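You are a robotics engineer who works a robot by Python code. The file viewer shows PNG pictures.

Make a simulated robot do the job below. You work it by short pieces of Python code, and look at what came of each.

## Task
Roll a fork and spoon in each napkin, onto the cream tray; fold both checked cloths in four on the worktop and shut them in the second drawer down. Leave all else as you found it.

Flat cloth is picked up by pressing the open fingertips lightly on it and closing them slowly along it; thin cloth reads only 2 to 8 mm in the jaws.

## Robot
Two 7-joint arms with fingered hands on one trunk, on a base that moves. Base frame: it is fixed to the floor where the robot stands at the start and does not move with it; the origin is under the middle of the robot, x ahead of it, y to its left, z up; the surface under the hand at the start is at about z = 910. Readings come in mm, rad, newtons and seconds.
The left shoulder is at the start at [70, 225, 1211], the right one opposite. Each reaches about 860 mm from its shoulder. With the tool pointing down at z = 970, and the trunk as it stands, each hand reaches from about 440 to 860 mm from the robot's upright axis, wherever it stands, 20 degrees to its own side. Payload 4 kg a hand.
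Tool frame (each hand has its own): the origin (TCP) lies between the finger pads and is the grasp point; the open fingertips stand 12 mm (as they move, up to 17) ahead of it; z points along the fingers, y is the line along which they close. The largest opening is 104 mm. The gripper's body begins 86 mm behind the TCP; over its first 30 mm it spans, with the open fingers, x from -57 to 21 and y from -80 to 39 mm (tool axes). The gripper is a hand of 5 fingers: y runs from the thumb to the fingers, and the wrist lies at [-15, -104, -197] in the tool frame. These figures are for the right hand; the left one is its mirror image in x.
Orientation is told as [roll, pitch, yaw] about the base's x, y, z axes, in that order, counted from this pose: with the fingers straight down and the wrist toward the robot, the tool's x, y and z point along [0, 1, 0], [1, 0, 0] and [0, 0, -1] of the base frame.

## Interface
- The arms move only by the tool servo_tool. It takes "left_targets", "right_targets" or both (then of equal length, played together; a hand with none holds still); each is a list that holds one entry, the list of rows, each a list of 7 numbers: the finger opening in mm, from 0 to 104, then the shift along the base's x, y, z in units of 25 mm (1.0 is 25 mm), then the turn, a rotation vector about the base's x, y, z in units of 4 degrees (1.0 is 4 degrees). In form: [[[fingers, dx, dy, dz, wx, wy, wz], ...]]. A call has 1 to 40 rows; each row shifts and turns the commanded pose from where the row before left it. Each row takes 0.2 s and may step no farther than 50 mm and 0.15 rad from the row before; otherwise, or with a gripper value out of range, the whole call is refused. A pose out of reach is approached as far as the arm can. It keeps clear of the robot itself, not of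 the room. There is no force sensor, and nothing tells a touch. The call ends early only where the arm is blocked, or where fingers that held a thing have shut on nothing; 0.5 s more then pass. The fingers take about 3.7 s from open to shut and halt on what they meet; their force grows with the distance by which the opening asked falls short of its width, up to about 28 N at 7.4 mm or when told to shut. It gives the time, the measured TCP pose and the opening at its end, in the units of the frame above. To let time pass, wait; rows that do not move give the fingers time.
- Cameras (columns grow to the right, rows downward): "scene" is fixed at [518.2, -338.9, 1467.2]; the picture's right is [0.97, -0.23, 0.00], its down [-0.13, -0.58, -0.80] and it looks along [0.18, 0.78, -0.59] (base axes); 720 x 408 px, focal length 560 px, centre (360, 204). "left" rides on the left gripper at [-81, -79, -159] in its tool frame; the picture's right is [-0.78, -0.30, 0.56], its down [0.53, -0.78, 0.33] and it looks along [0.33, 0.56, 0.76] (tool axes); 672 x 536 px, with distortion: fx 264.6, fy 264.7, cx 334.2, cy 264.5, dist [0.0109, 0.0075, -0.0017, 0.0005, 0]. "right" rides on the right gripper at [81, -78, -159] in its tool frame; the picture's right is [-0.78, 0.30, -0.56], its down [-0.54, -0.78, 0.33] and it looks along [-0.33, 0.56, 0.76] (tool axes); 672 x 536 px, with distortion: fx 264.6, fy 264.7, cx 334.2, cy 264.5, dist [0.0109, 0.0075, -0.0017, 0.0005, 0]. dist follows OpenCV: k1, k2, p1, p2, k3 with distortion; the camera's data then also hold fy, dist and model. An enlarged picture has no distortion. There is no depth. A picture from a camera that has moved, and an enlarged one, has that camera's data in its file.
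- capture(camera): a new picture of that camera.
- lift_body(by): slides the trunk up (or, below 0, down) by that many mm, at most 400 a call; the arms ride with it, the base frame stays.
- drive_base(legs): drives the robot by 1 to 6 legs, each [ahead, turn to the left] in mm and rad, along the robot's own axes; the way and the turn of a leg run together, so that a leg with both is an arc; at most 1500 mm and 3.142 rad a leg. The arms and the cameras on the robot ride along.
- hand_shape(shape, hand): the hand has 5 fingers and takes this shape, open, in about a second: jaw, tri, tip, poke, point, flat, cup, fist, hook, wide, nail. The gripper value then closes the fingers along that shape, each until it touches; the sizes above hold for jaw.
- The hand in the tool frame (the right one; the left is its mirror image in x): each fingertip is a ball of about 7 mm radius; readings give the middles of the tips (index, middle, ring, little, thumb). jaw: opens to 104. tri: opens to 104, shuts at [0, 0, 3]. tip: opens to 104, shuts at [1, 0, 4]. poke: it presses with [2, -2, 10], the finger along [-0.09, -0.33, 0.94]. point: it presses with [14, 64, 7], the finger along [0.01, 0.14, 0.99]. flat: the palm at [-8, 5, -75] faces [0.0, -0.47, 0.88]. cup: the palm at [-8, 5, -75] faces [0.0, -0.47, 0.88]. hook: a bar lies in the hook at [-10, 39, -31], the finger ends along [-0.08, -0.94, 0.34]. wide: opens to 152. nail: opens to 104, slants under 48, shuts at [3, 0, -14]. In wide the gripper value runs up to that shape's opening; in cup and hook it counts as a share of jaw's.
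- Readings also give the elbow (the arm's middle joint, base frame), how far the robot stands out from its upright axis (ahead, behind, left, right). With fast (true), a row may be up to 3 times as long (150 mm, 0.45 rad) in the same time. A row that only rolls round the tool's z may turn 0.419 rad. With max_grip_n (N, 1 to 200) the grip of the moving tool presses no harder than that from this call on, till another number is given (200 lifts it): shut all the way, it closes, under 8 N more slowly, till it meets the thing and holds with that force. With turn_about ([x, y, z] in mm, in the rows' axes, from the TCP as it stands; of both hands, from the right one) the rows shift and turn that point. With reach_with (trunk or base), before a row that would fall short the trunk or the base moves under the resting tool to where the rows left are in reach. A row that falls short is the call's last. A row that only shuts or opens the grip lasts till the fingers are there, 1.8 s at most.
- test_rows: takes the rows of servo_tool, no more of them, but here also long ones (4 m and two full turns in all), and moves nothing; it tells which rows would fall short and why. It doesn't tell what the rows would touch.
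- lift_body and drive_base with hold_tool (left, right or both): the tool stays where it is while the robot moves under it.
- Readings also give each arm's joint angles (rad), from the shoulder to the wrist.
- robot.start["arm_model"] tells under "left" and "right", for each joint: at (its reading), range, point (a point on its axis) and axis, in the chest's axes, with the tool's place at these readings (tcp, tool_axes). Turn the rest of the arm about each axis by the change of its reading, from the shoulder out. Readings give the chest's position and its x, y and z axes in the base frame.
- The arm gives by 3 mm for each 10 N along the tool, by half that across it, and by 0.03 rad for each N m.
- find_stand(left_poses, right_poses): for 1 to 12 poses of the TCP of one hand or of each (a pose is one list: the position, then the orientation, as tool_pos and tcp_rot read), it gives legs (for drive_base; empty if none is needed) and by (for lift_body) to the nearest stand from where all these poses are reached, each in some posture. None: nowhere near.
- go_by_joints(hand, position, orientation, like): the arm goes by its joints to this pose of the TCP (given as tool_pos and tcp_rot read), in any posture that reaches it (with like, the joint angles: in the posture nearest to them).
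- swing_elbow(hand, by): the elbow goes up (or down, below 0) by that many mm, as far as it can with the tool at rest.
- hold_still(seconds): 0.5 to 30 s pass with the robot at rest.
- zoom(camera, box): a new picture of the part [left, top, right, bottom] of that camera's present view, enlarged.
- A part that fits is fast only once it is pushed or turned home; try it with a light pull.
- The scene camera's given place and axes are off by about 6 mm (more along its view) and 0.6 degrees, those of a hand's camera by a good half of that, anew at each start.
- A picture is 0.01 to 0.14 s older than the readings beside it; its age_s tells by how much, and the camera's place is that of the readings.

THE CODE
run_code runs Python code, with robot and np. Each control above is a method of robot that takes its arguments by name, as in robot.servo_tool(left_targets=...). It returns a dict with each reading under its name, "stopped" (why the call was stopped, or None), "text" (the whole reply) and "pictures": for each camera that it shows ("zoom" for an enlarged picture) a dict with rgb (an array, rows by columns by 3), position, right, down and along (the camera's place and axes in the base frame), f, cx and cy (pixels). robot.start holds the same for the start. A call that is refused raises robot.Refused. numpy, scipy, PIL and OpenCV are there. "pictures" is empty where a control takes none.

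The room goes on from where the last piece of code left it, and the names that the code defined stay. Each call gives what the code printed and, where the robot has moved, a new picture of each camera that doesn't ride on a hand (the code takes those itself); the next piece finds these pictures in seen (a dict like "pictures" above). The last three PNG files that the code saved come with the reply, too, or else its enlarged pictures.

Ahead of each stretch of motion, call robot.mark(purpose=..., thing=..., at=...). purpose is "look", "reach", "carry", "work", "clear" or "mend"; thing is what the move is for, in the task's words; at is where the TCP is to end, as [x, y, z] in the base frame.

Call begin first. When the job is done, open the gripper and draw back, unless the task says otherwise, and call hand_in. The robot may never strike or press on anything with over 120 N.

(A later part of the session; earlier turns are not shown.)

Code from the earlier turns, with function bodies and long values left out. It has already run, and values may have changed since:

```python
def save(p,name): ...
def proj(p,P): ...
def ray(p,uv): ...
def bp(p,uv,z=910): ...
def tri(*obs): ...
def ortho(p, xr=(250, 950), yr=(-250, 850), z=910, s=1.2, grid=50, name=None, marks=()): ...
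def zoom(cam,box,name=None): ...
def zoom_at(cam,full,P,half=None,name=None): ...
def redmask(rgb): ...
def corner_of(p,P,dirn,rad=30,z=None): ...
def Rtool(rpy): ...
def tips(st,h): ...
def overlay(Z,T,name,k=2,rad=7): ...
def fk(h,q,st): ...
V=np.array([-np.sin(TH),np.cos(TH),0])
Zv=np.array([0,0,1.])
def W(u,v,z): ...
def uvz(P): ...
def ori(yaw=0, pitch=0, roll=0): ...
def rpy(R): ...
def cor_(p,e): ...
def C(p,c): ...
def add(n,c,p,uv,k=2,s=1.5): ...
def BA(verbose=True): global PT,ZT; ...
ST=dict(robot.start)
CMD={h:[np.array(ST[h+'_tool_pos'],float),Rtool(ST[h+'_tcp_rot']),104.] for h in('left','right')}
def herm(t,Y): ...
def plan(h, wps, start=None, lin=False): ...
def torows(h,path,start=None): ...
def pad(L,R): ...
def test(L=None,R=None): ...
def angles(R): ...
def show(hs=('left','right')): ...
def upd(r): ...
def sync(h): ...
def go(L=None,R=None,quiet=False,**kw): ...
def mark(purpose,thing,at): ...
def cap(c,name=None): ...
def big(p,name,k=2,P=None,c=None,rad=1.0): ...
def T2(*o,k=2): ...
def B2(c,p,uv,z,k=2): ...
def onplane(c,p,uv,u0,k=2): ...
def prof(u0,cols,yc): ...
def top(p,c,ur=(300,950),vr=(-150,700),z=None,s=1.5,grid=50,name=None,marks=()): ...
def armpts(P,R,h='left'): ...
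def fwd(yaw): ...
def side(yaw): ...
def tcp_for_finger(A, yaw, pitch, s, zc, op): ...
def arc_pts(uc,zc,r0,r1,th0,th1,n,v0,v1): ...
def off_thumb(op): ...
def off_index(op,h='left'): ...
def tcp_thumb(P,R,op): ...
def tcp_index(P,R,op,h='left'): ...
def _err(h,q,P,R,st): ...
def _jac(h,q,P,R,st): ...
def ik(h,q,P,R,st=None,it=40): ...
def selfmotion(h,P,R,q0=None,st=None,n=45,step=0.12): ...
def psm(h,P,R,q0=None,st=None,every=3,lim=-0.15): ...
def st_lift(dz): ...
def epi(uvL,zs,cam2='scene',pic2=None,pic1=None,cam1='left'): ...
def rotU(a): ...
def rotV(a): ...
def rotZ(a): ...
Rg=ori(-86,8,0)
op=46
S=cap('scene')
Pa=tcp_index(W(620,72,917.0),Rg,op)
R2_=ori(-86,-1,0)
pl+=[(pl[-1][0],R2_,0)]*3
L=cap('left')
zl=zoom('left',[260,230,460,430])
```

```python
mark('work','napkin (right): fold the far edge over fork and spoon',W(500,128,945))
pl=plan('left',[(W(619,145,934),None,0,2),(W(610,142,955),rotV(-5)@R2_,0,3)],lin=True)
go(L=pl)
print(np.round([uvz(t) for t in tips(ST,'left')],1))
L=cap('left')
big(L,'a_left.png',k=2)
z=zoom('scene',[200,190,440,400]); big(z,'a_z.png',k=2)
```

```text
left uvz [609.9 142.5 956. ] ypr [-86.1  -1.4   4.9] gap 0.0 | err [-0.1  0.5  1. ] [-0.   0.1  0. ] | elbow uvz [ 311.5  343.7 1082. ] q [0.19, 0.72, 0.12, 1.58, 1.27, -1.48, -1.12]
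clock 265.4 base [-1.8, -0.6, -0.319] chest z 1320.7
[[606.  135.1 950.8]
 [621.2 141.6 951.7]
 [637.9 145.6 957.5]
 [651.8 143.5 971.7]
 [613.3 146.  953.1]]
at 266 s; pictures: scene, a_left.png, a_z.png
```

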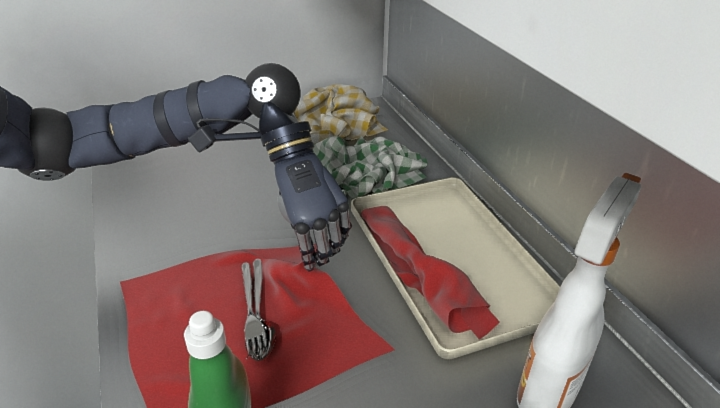

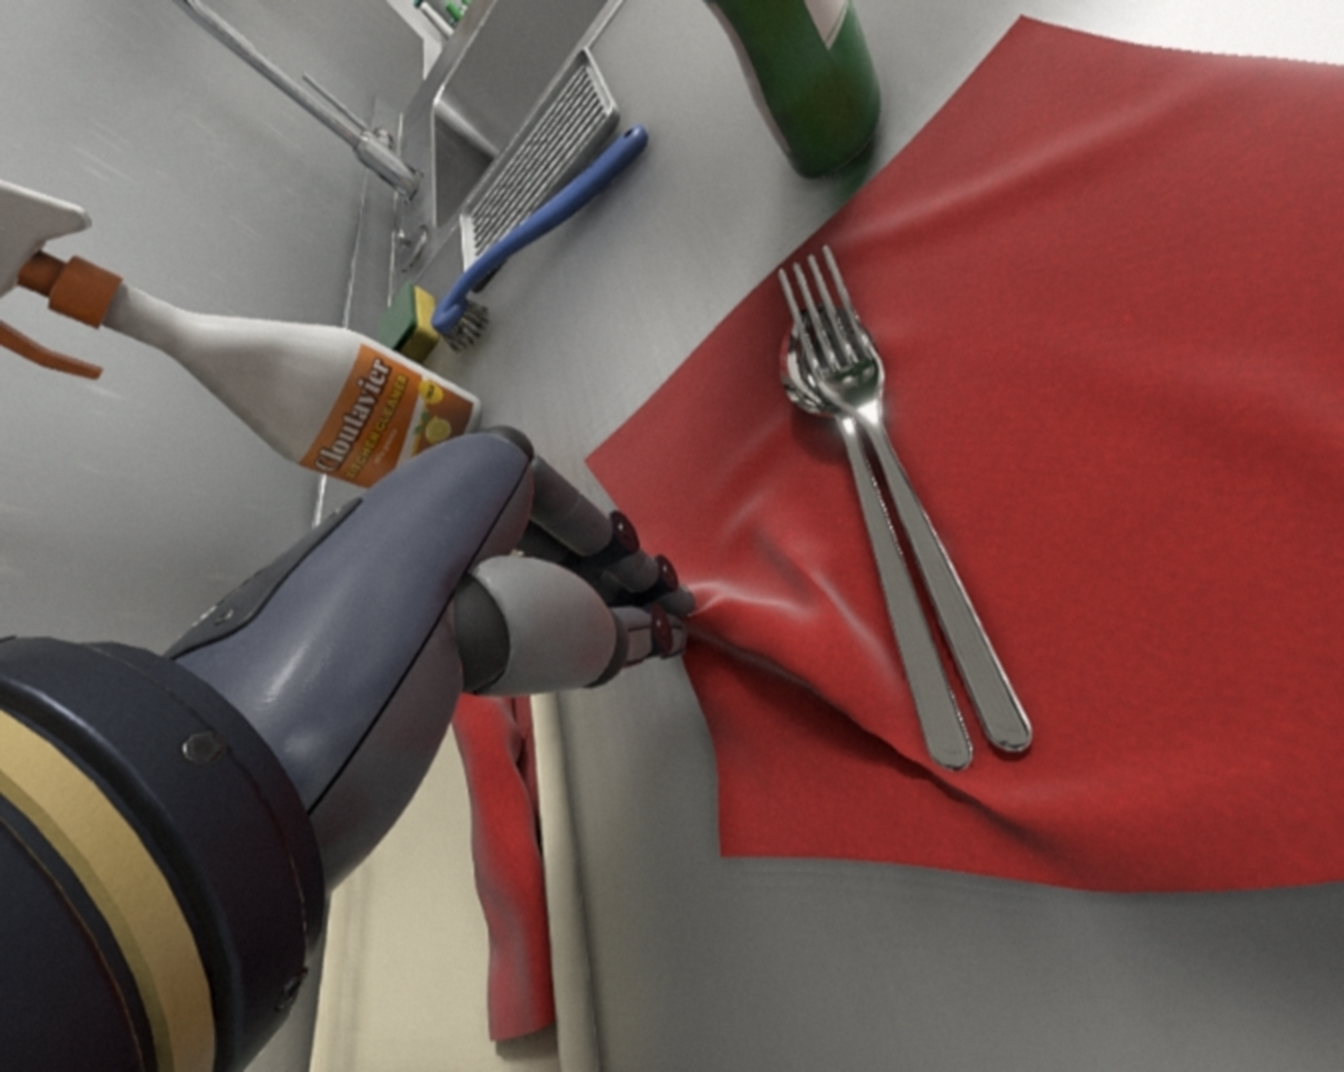

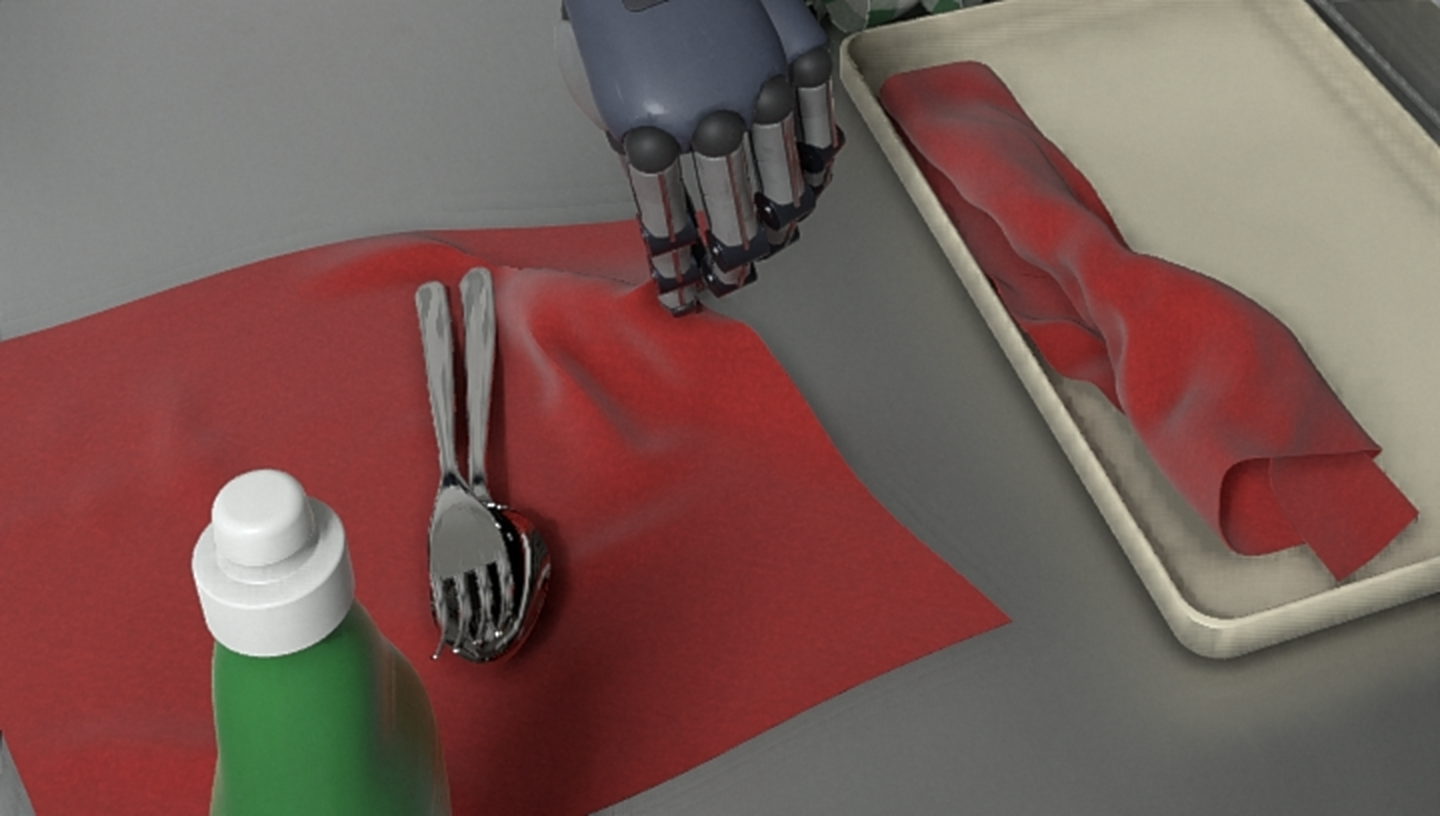

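```python
pl=plan('left',[(W(590,142,984),rotV(-11)@R2_,0,3),(W(556,142,992),rotV(-17)@R2_,0,3),(W(520,143,972),rotV(-22)@R2_,0,3),(W(498,144,936),rotV(-25)@R2_,0,4)])
test(L=pl); print(armpts(pl[-1][0],pl[-1][1],'left')); psm('left',pl[-1][0],pl[-1][1],every=8)
```

```text
every row is in reach
{'wrist': array([ 422.3,  252.2, 1116. ]), 'cam': array([ 353.1,  218.9, 1042.3])}
elbow [ 330.  -43. 1139.] q [ 0.9 -0.4  1.7  2.1 -0.2 -2.1 -2.8] margin -0.06 j6
elbow [ 245.    7. 1049.] q [ 0.5 -0.4  1.3  2.1  0.2 -2.1 -2.3] margin -0.07 j6
elbow [168. 123. 994.] q [ 0.1 -0.2  0.8  2.1  0.7 -1.9 -1.8] margin 0.16 j6
elbow [ 132.  296. 1015.] q [-0.3  0.3  0.5  2.1  1.  -1.4 -1.4] margin 0.37 j4
elbow [ 176.  442. 1128.] q [-0.6  0.8  0.3  2.1  1.2 -0.8 -1.1] margin 0.37 j4
elbow [ 268.  480. 1262.] q [-0.8  1.4  0.1  2.1  1.  -0.3 -0.6] margin 0.35 j1
elbow [ 303.  470. 1303.] q [-1.2  1.5  0.5  2.1  0.6 -0.2 -0.1] margin -0.09 j1
at 269 s; pictures: scene
```

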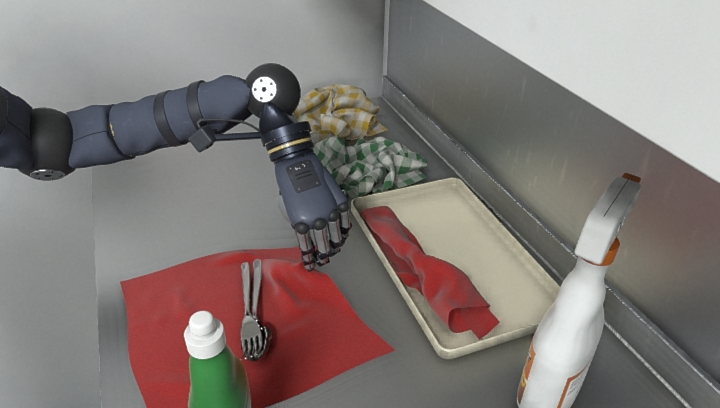

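```python
L=cap('left')
big(L,'a_left.png',k=2)
z=zoom('scene',[200,190,440,400]); big(z,'a_z.png',k=2)
```

```text
at 273 s; pictures: a_left.png, a_z.png
```

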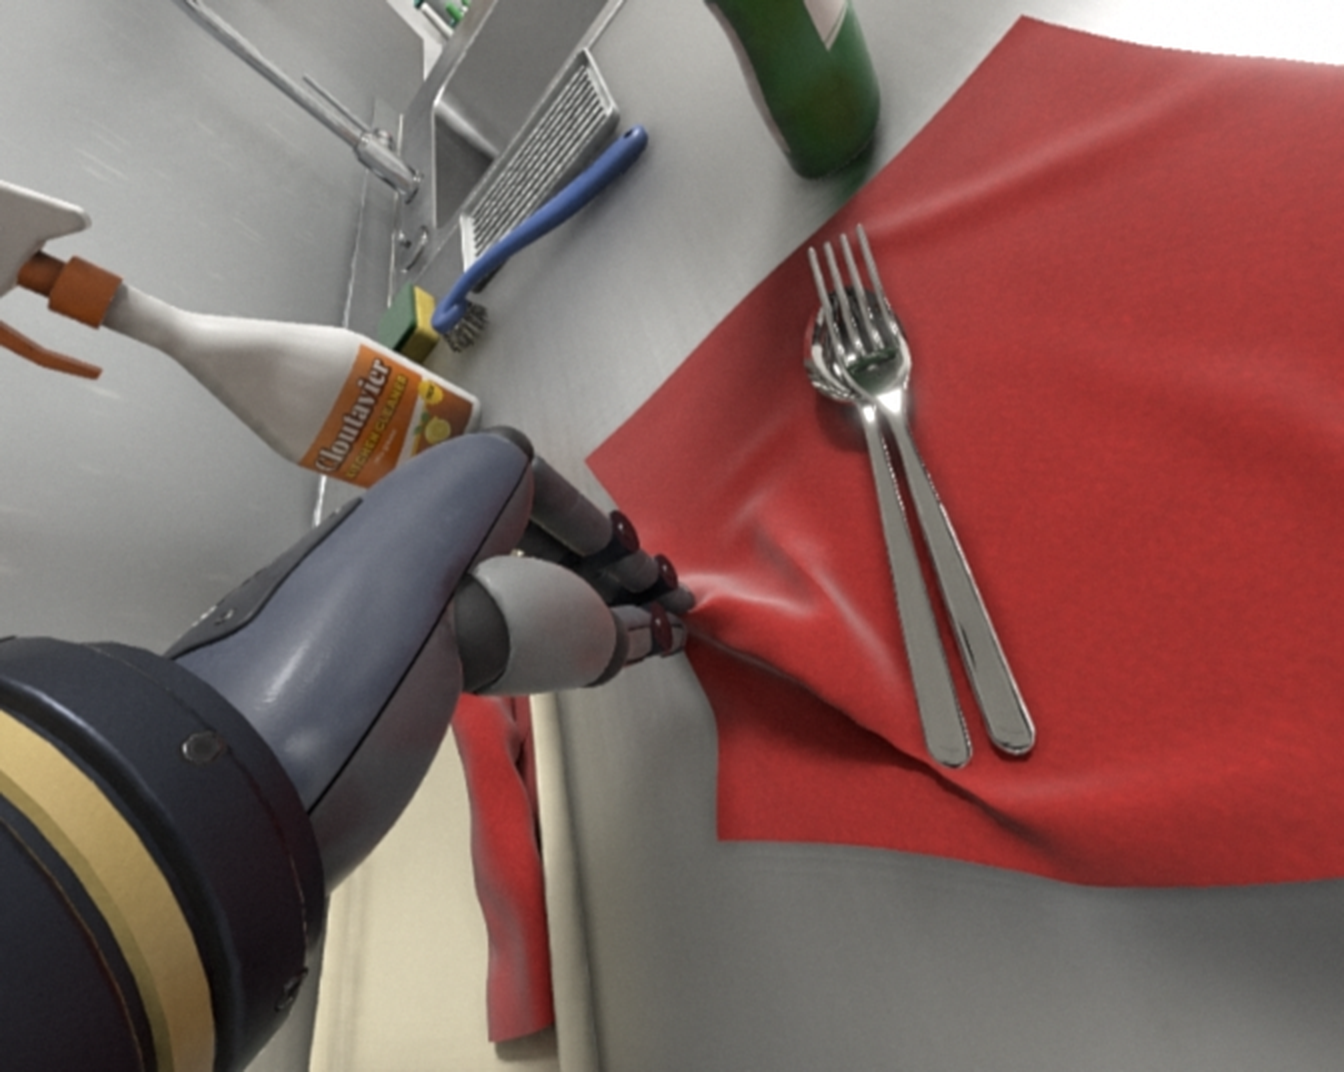

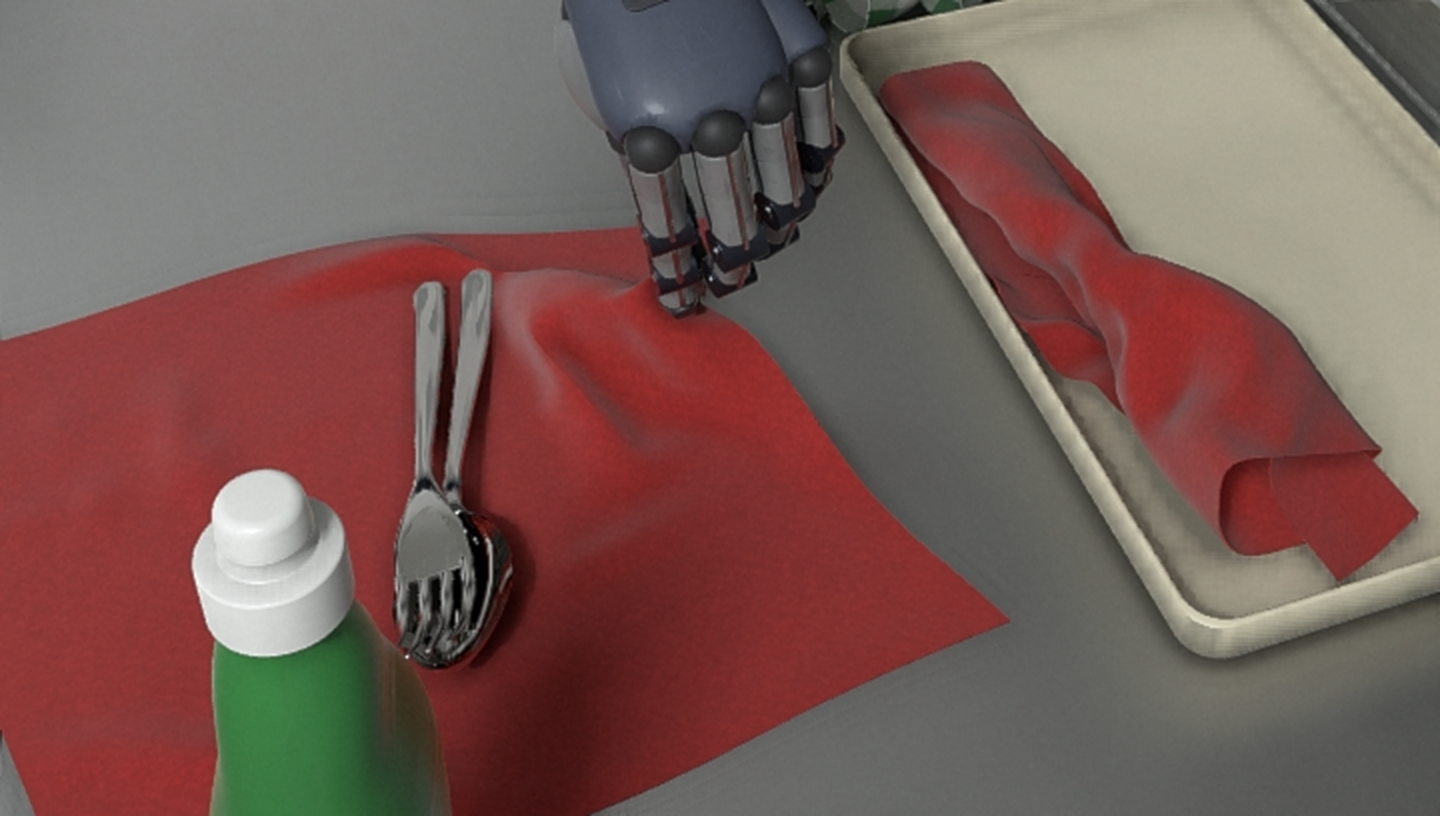

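```python
pl=plan('left',[(W(590,141,984),rotV(-11)@R2_,0,3),(W(556,140,992),rotV(-17)@R2_,0,3),(W(518,141,972),rotV(-22)@R2_,0,3),(W(492,142,936),rotV(-25)@R2_,0,4)])
go(L=pl)
L=cap('left')
z=zoom('scene',[150,170,430,408])
big(L,'a_left.png',k=2); big(z,'a_z.png',k=2)
```

```text
left uvz [491.9 142.  935.8] ypr [-86.8  -2.6  24.7] gap 0.0 | err [-0.1 -0.  -0.2] [-0.   0.3 -0. ] | elbow uvz [ 134.8  365.  1053. ] q [-0.43, 0.49, 0.39, 2.16, 1.07, -1.17, -1.26]
clock 279.2 base [-1.8, -0.6, -0.319] chest z 1321.6
at 280 s; pictures: scene, a_left.png, a_z.png
```

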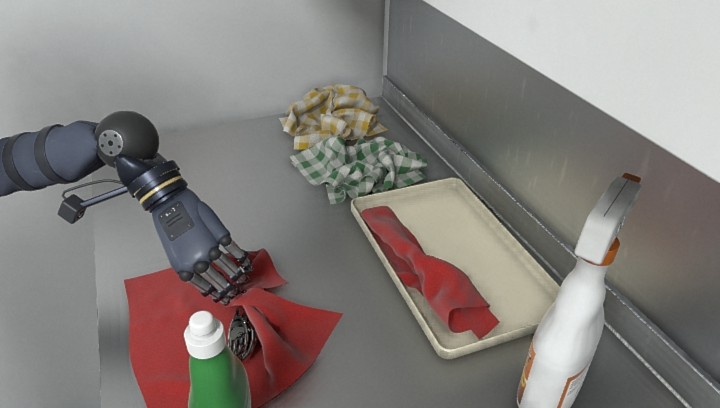

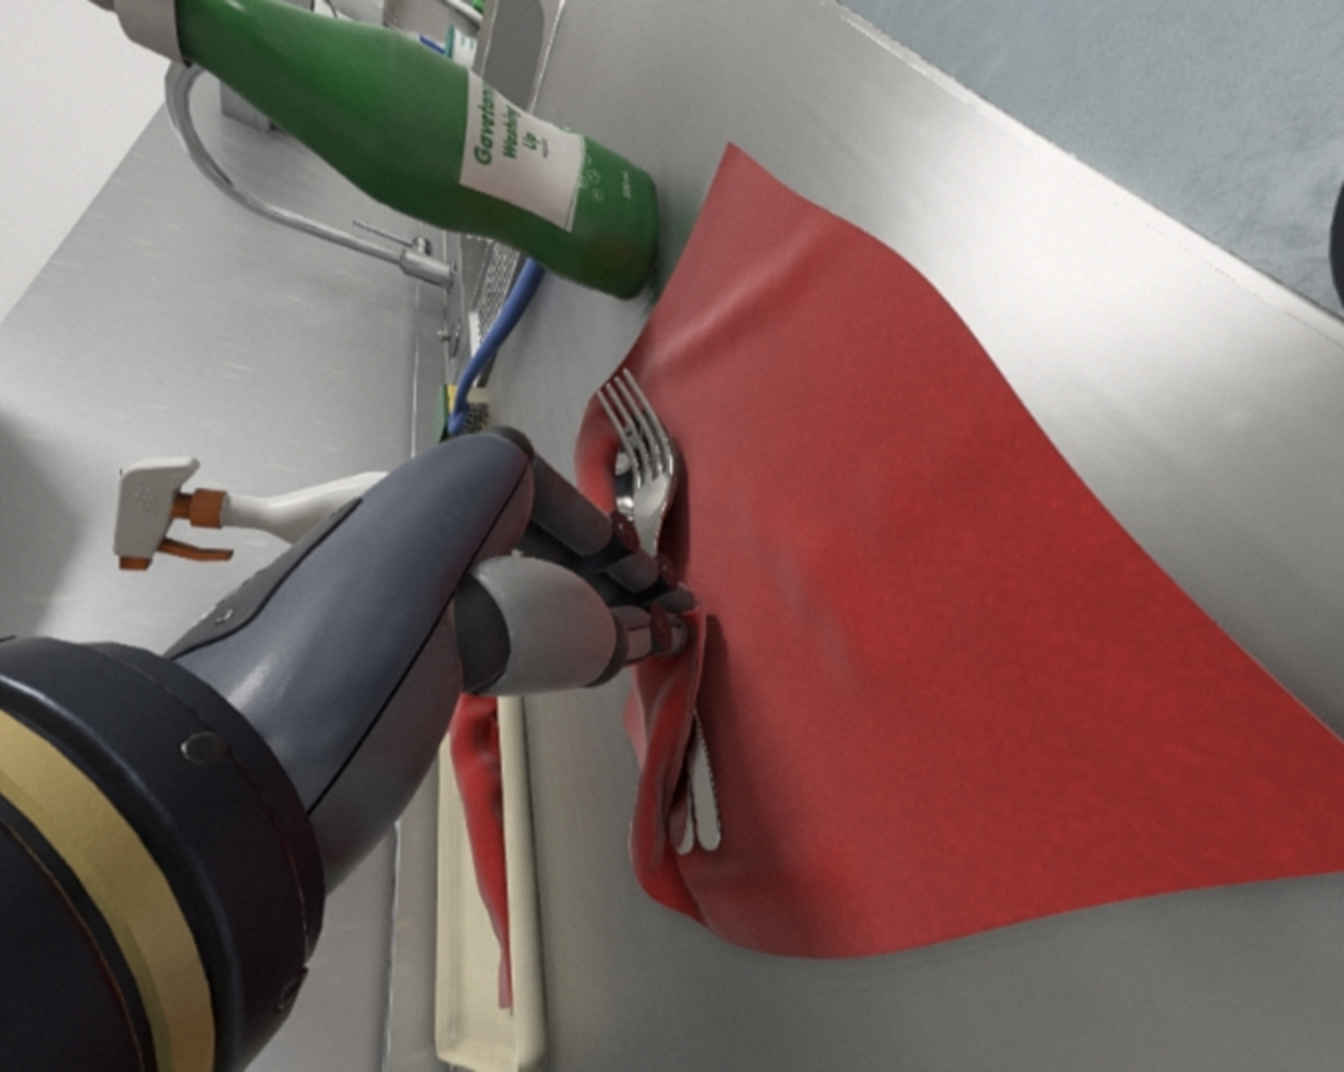

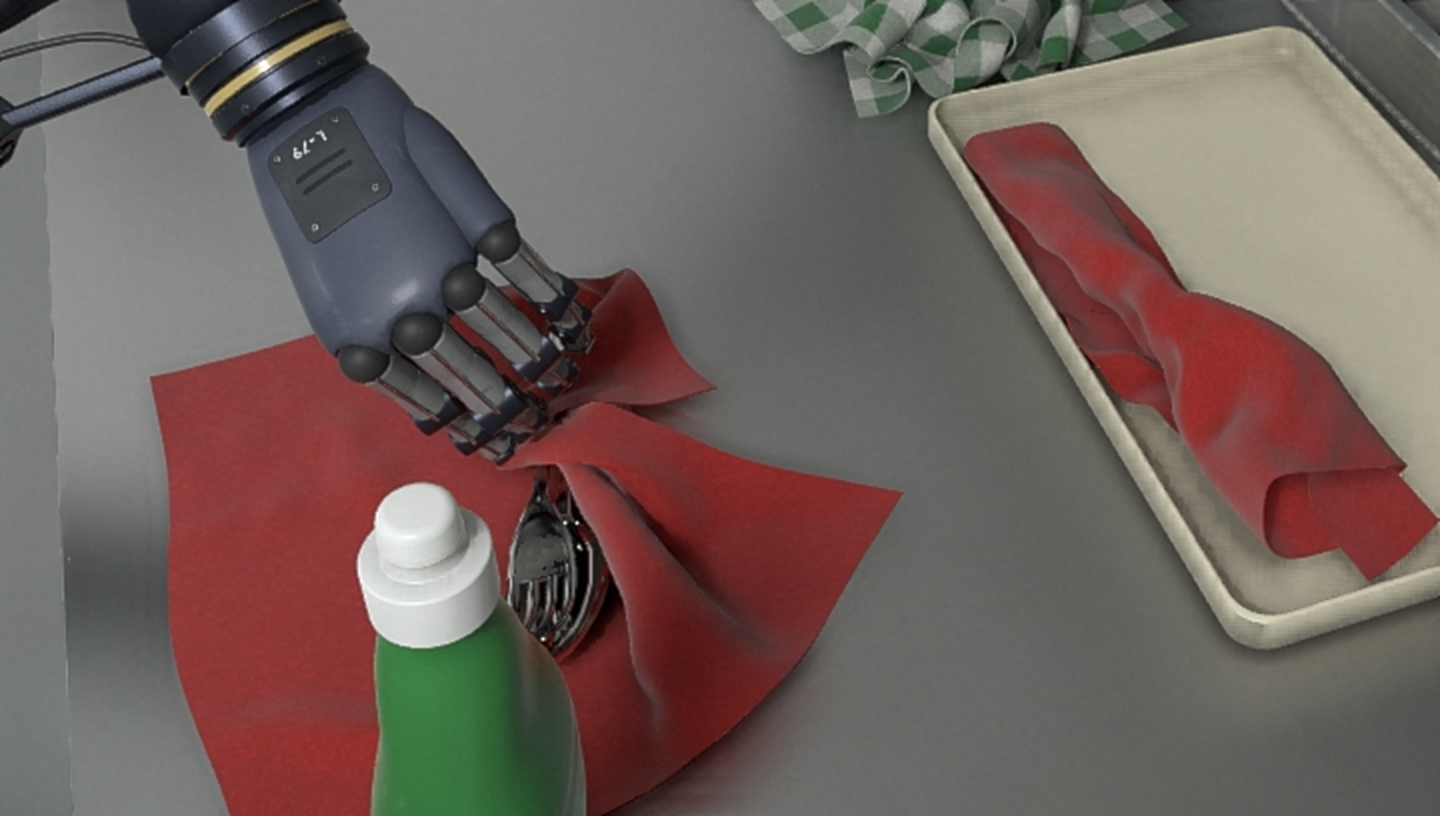

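```python
mark('clear','napkin (right)',W(560,120,985))
R0=CMD['left'][1]
pl=plan('left',[(W(490,142,935),None,22,4)],lin=True)
pl+=plan('left',[(W(488,142,962),rotV(-20)@R2_,30,3),(W(545,125,990),ori(-80,0,0),38,6)],start=pl[-1])
go(L=pl)
L=cap('left')
z=zoom('scene',[150,190,410,408])
big(L,'a_left.png',k=2); big(z,'a_z.png',k=2)
top(L,'left',(340,700),(-120,300),z=915,s=2.5,grid=20,name='a_top.png')
```

```text
left uvz [544.3 124.9 990.5] ypr [-80.    0.   -0.1] gap 38.9 | err [-0.7 -0.1  0.5] [-0.   0.1 -0. ] | elbow uvz [ 281.   357.6 1076. ] q [0.05, 0.71, 0.2, 1.89, 1.25, -1.55, -0.79]
clock 283.4 base [-1.8, -0.6, -0.319] chest z 1321.6
at 283 s; pictures: scene, a_left.png, a_z.png, a_top.png
```

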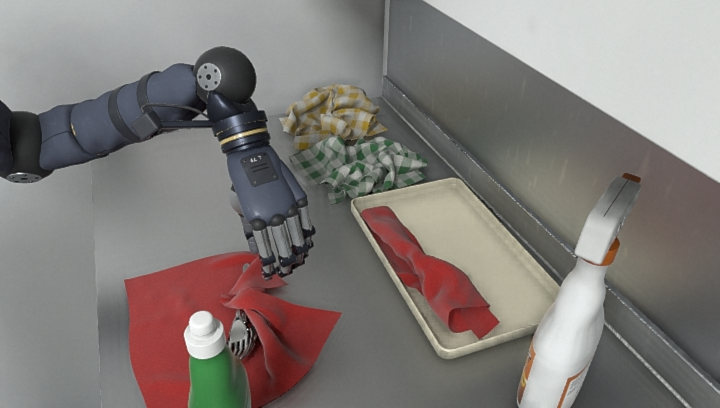

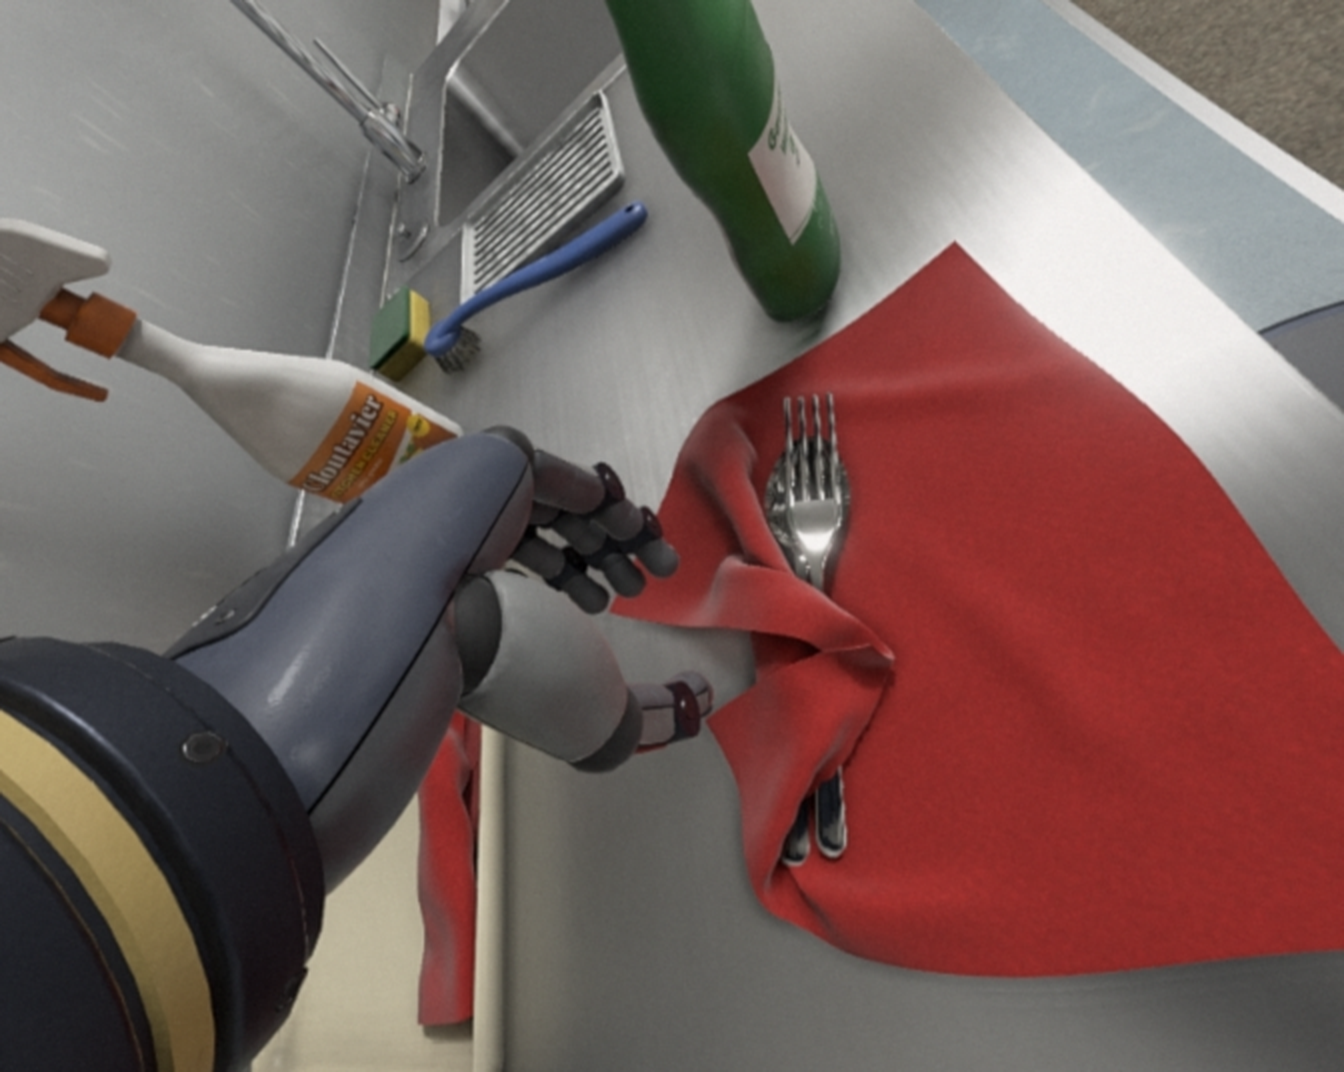

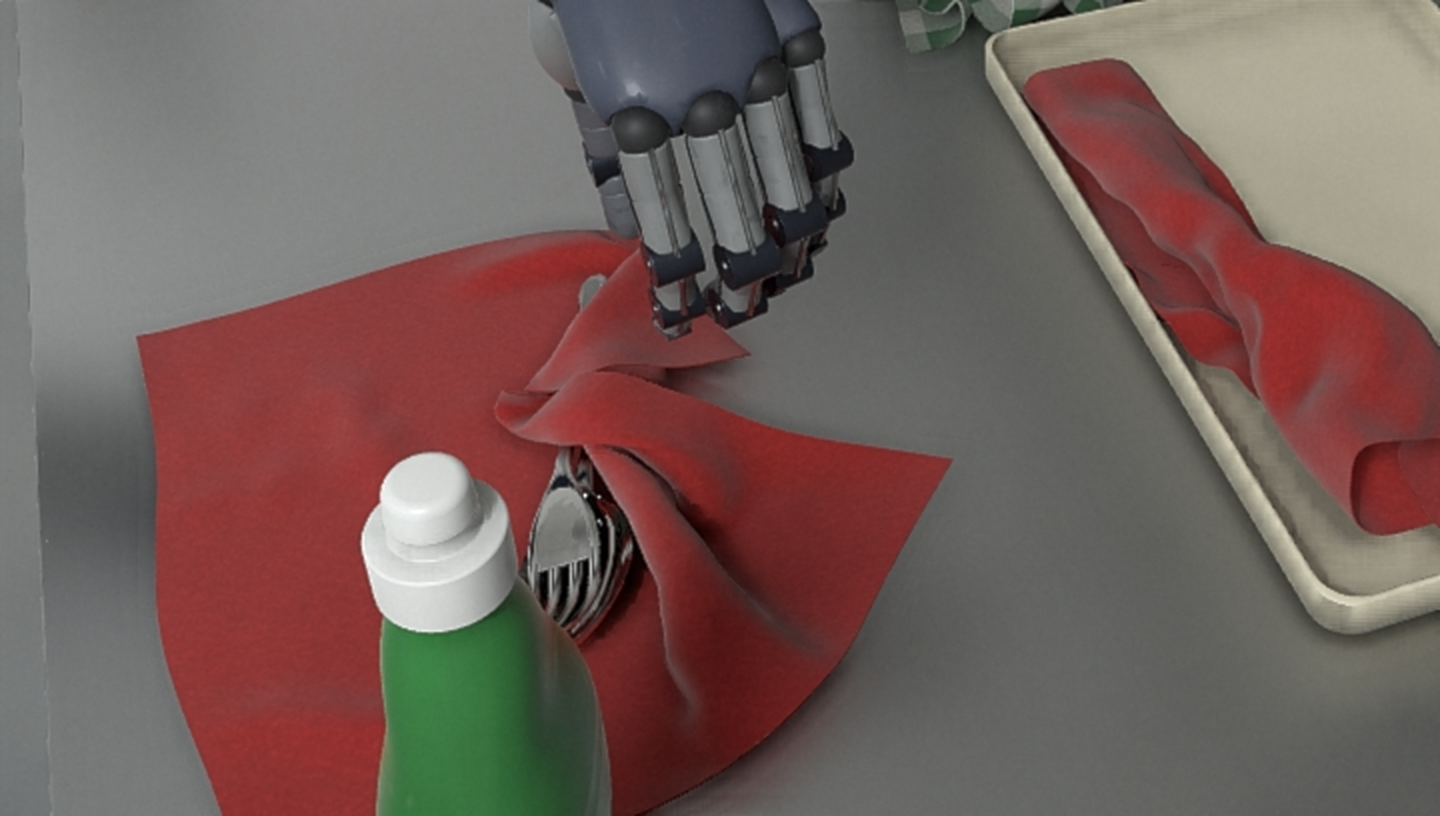

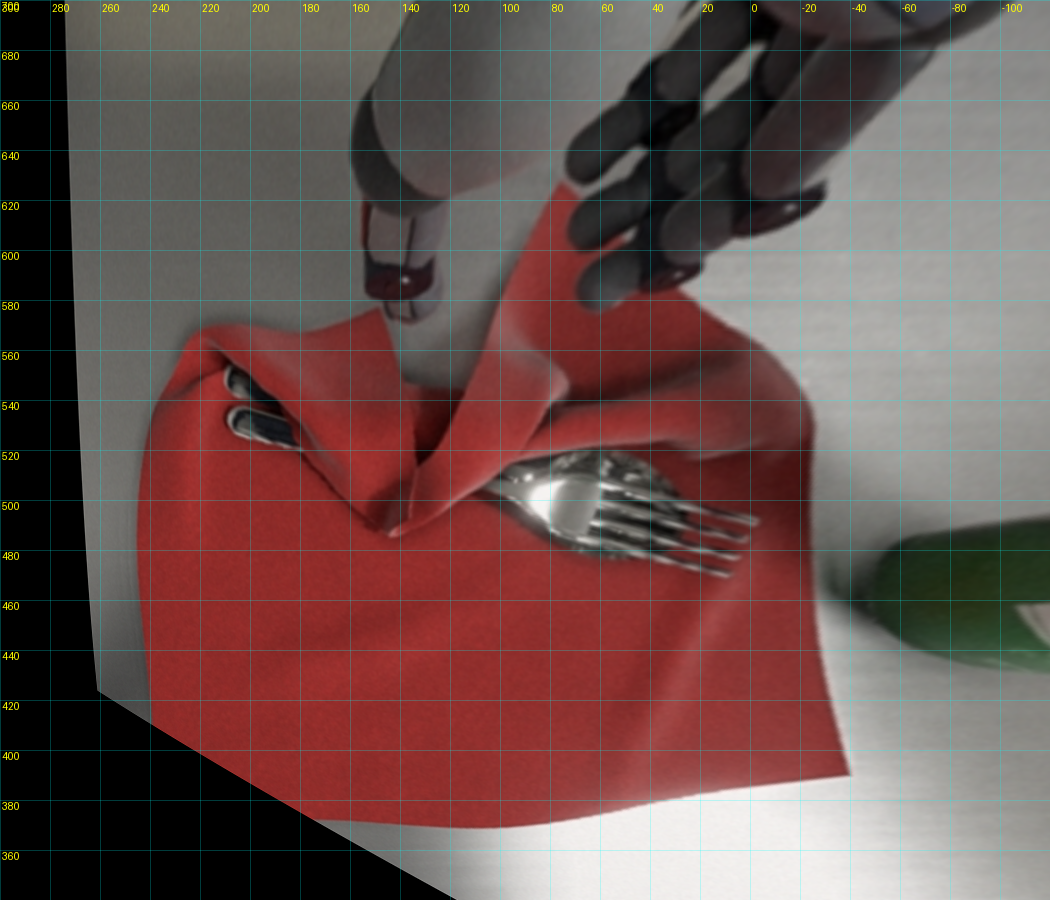

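```python
def curve_tri(camA,picA,ptsA,camB,picB,polyB,zs=np.arange(906,975,0.5),k=2):
    polyB=np.array(polyB,float); d=np.vstack([np.linspace(polyB[i],polyB[i+1],40) for i in range(len(polyB)-1)])
    cb=C(picB,camB); out=[]
    for p in ptsA:
        P0=W(*B2(camA,picA,p,zs[0],k=k)); P1=W(*B2(camA,picA,p,zs[-1],k=k))
        Ps=P0+(P1-P0)*np.linspace(0,1,len(zs))[:,None]
        q=np.array([np.ravel(proj(cb,P))[:2] for P in Ps])*k
        D=np.linalg.norm(q[:,None]-d[None],axis=2).min(1); i=D.argmin()
        out.append(uvz(Ps[i])); print(p,np.round(uvz(Ps[i]),1),'res %.1f'%D[i])
    return out
print('R corner',T2(('left',L,(612,613)),('scene',z,(951,459))))
print('L corner',T2(('left',L,(708,719)),('scene',z,(750,354))))
_=curve_tri('scene',z,[(900,451),(850,442),(800,432),(760,418),(720,404),(680,390),(640,376)],'left',L,[(612,613),(660,622),(720,628),(760,632),(800,641),(830,652)])
_=curve_tri('scene',z,[(720,359),(690,365),(660,368)],'left',L,[(708,719),(735,699),(760,679),(790,664),(825,652)])
zl=zoom('left',[280,190,480,450]); big(zl,'a_zl.png',k=2)
```

```text
R corner (array([629.4,  75.2, 910.9]), array([0.8, 0.8]))
L corner (array([576.8, 147.8, 913.6]), array([0.4, 0.4]))
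(900, 451) [613.8  82.9 914. ] res 0.6
(850, 442) [598.   90.9 916.5] res 0.3
(800, 432) [582.2  98.4 920. ] res 0.6
(760, 418) [569.8 104.5 925.5] res 0.1
(720, 404) [557.5 110.7 931. ] res 0.4
(680, 390) [545.2 116.7 936.5] res 0.5
(640, 376) [533.1 122.7 942. ] res 0.7
(720, 359) [565.5 145.5 917.5] res 0.3
(690, 365) [553.9 142.9 921. ] res 0.5
(660, 368) [542.7 140.2 926. ] res 0.4
at 283 s; pictures: a_zl.png
```

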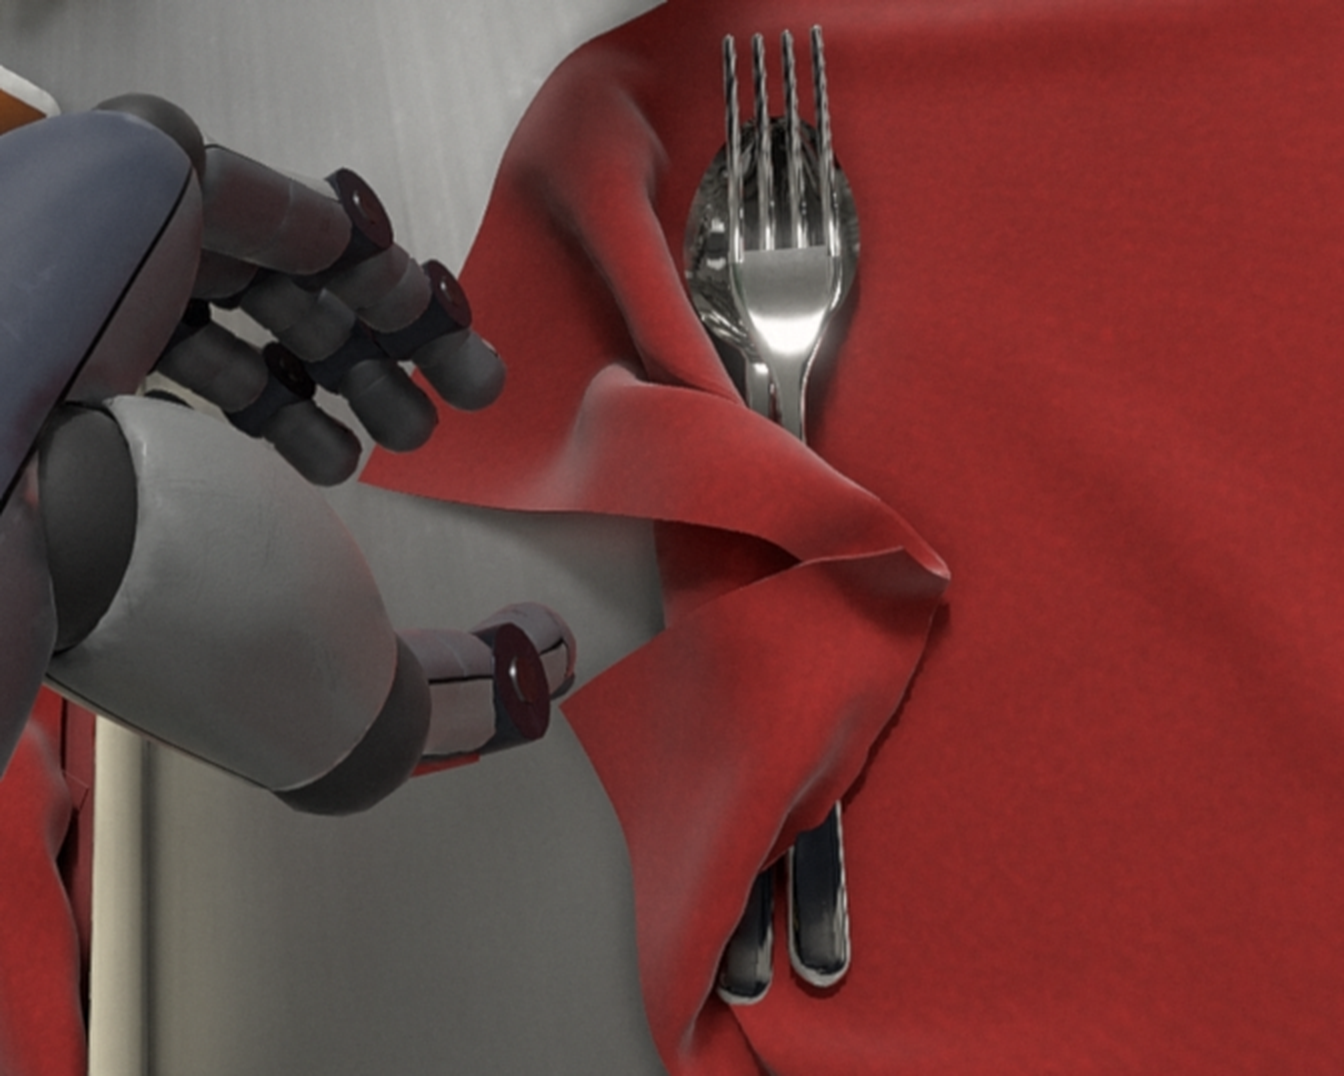

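```python
Rg=ori(63,-3.2,0); op=32
Pt=W(585,69.5,917.8)
P1=tcp_thumb(Pt,Rg,op); print(uvz(P1),uvz(P1+Rg@off_index(op)),armpts(P1,Rg,'left'))
pl=plan('left',[(W(575,105,985),ori(-8,-1,0),36,10),(P1+Zv*30,Rg,op,10)],lin=True)
pl+=plan('left',[(P1,None,None,4)],start=pl[-1])
test(L=pl); psm('left',P1,Rg,every=8)
print([np.round(armpts(p[0],p[1],'left')['cam']) for p in pl[::4]])
```

```text
[595.8  90.7 922.1] [611.7 108.6 919.3] {'wrist': array([ 530.3,   -4.8, 1113. ]), 'cam': array([ 628.6,  -23.4, 1076.5])}
every row is in reach
elbow [ 229.   15. 1040.] q [ 0.4 -0.4  0.4  1.7 -1.1 -1.5  1.1] margin 0.03 j2
elbow [ 277.  146. 1014.] q [ 0.3  0.1 -0.1  1.7 -0.6 -1.9  1.4] margin 0.10 j6
elbow [ 348.  241. 1059.] q [ 0.4  0.5 -0.5  1.7 -0.1 -2.1  1.8] margin -0.06 j6
elbow [ 413.  281. 1140.] q [ 0.8  0.7 -1.1  1.7  0.5 -2.   2.2] margin 0.01 j6
elbow [ 461.  274. 1231.] q [ 1.2  0.8 -1.7  1.7  0.8 -1.8  2.5] margin 0.23 j6
elbow [ 487.  217. 1326.] q [ 1.6  0.6 -2.4  1.7  1.2 -1.4  2.7] margin 0.20 j3
[array([ 447.,  174., 1148.]), array([ 446.,  112., 1146.]), array([ 473.,   50., 1143.]), array([ 520.,    2., 1131.]), array([ 580.,  -23., 1117.]), array([ 629.,  -23., 1102.])]
at 283 s; pictures: scene
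```

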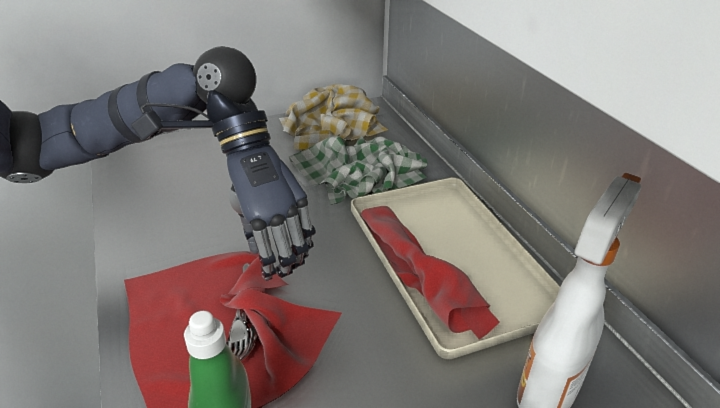

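```python
Rg=ori(52,-3.2,0); op=32
Pt=W(581,72,917.9)
P1=tcp_thumb(Pt,Rg,op)
pl=plan('left',[(W(572,108,985),ori(-14,-1,0),36,9),(P1+Zv*30,Rg,op,9)],lin=True)
pl+=plan('left',[(P1,None,None,4)],start=pl[-1])
mark('reach','napkin (right): far right corner',P1)
go(L=pl)
print(np.round([uvz(t) for t in tips(ST,'left')],1))
L=cap('left'); big(L,'a_left.png',k=2)
zl=zoom('left',[280,230,460,390]); big(zl,'a_zl.png',k=2)
```

```text
left uvz [594.1  90.2 923.5] ypr [52.  -3.1 -0.1] gap 34.0 | err [-1.6 -0.6  1.3] [-0.1 -0.  -0. ] | elbow uvz [ 263.4  162.3 1008. ] q [0.24, 0.11, -0.09, 1.75, -0.58, -1.82, 1.22]
clock 288.2 base [-1.8, -0.6, -0.319] chest z 1321.6
[[612.6 105.  920.3]
 [599.3 114.8 920.9]
 [586.6 126.3 924.9]
 [576.5 135.  936.7]
 [579.7  71.4 918.9]]
at 289 s; pictures: scene, a_left.png, a_zl.png
```

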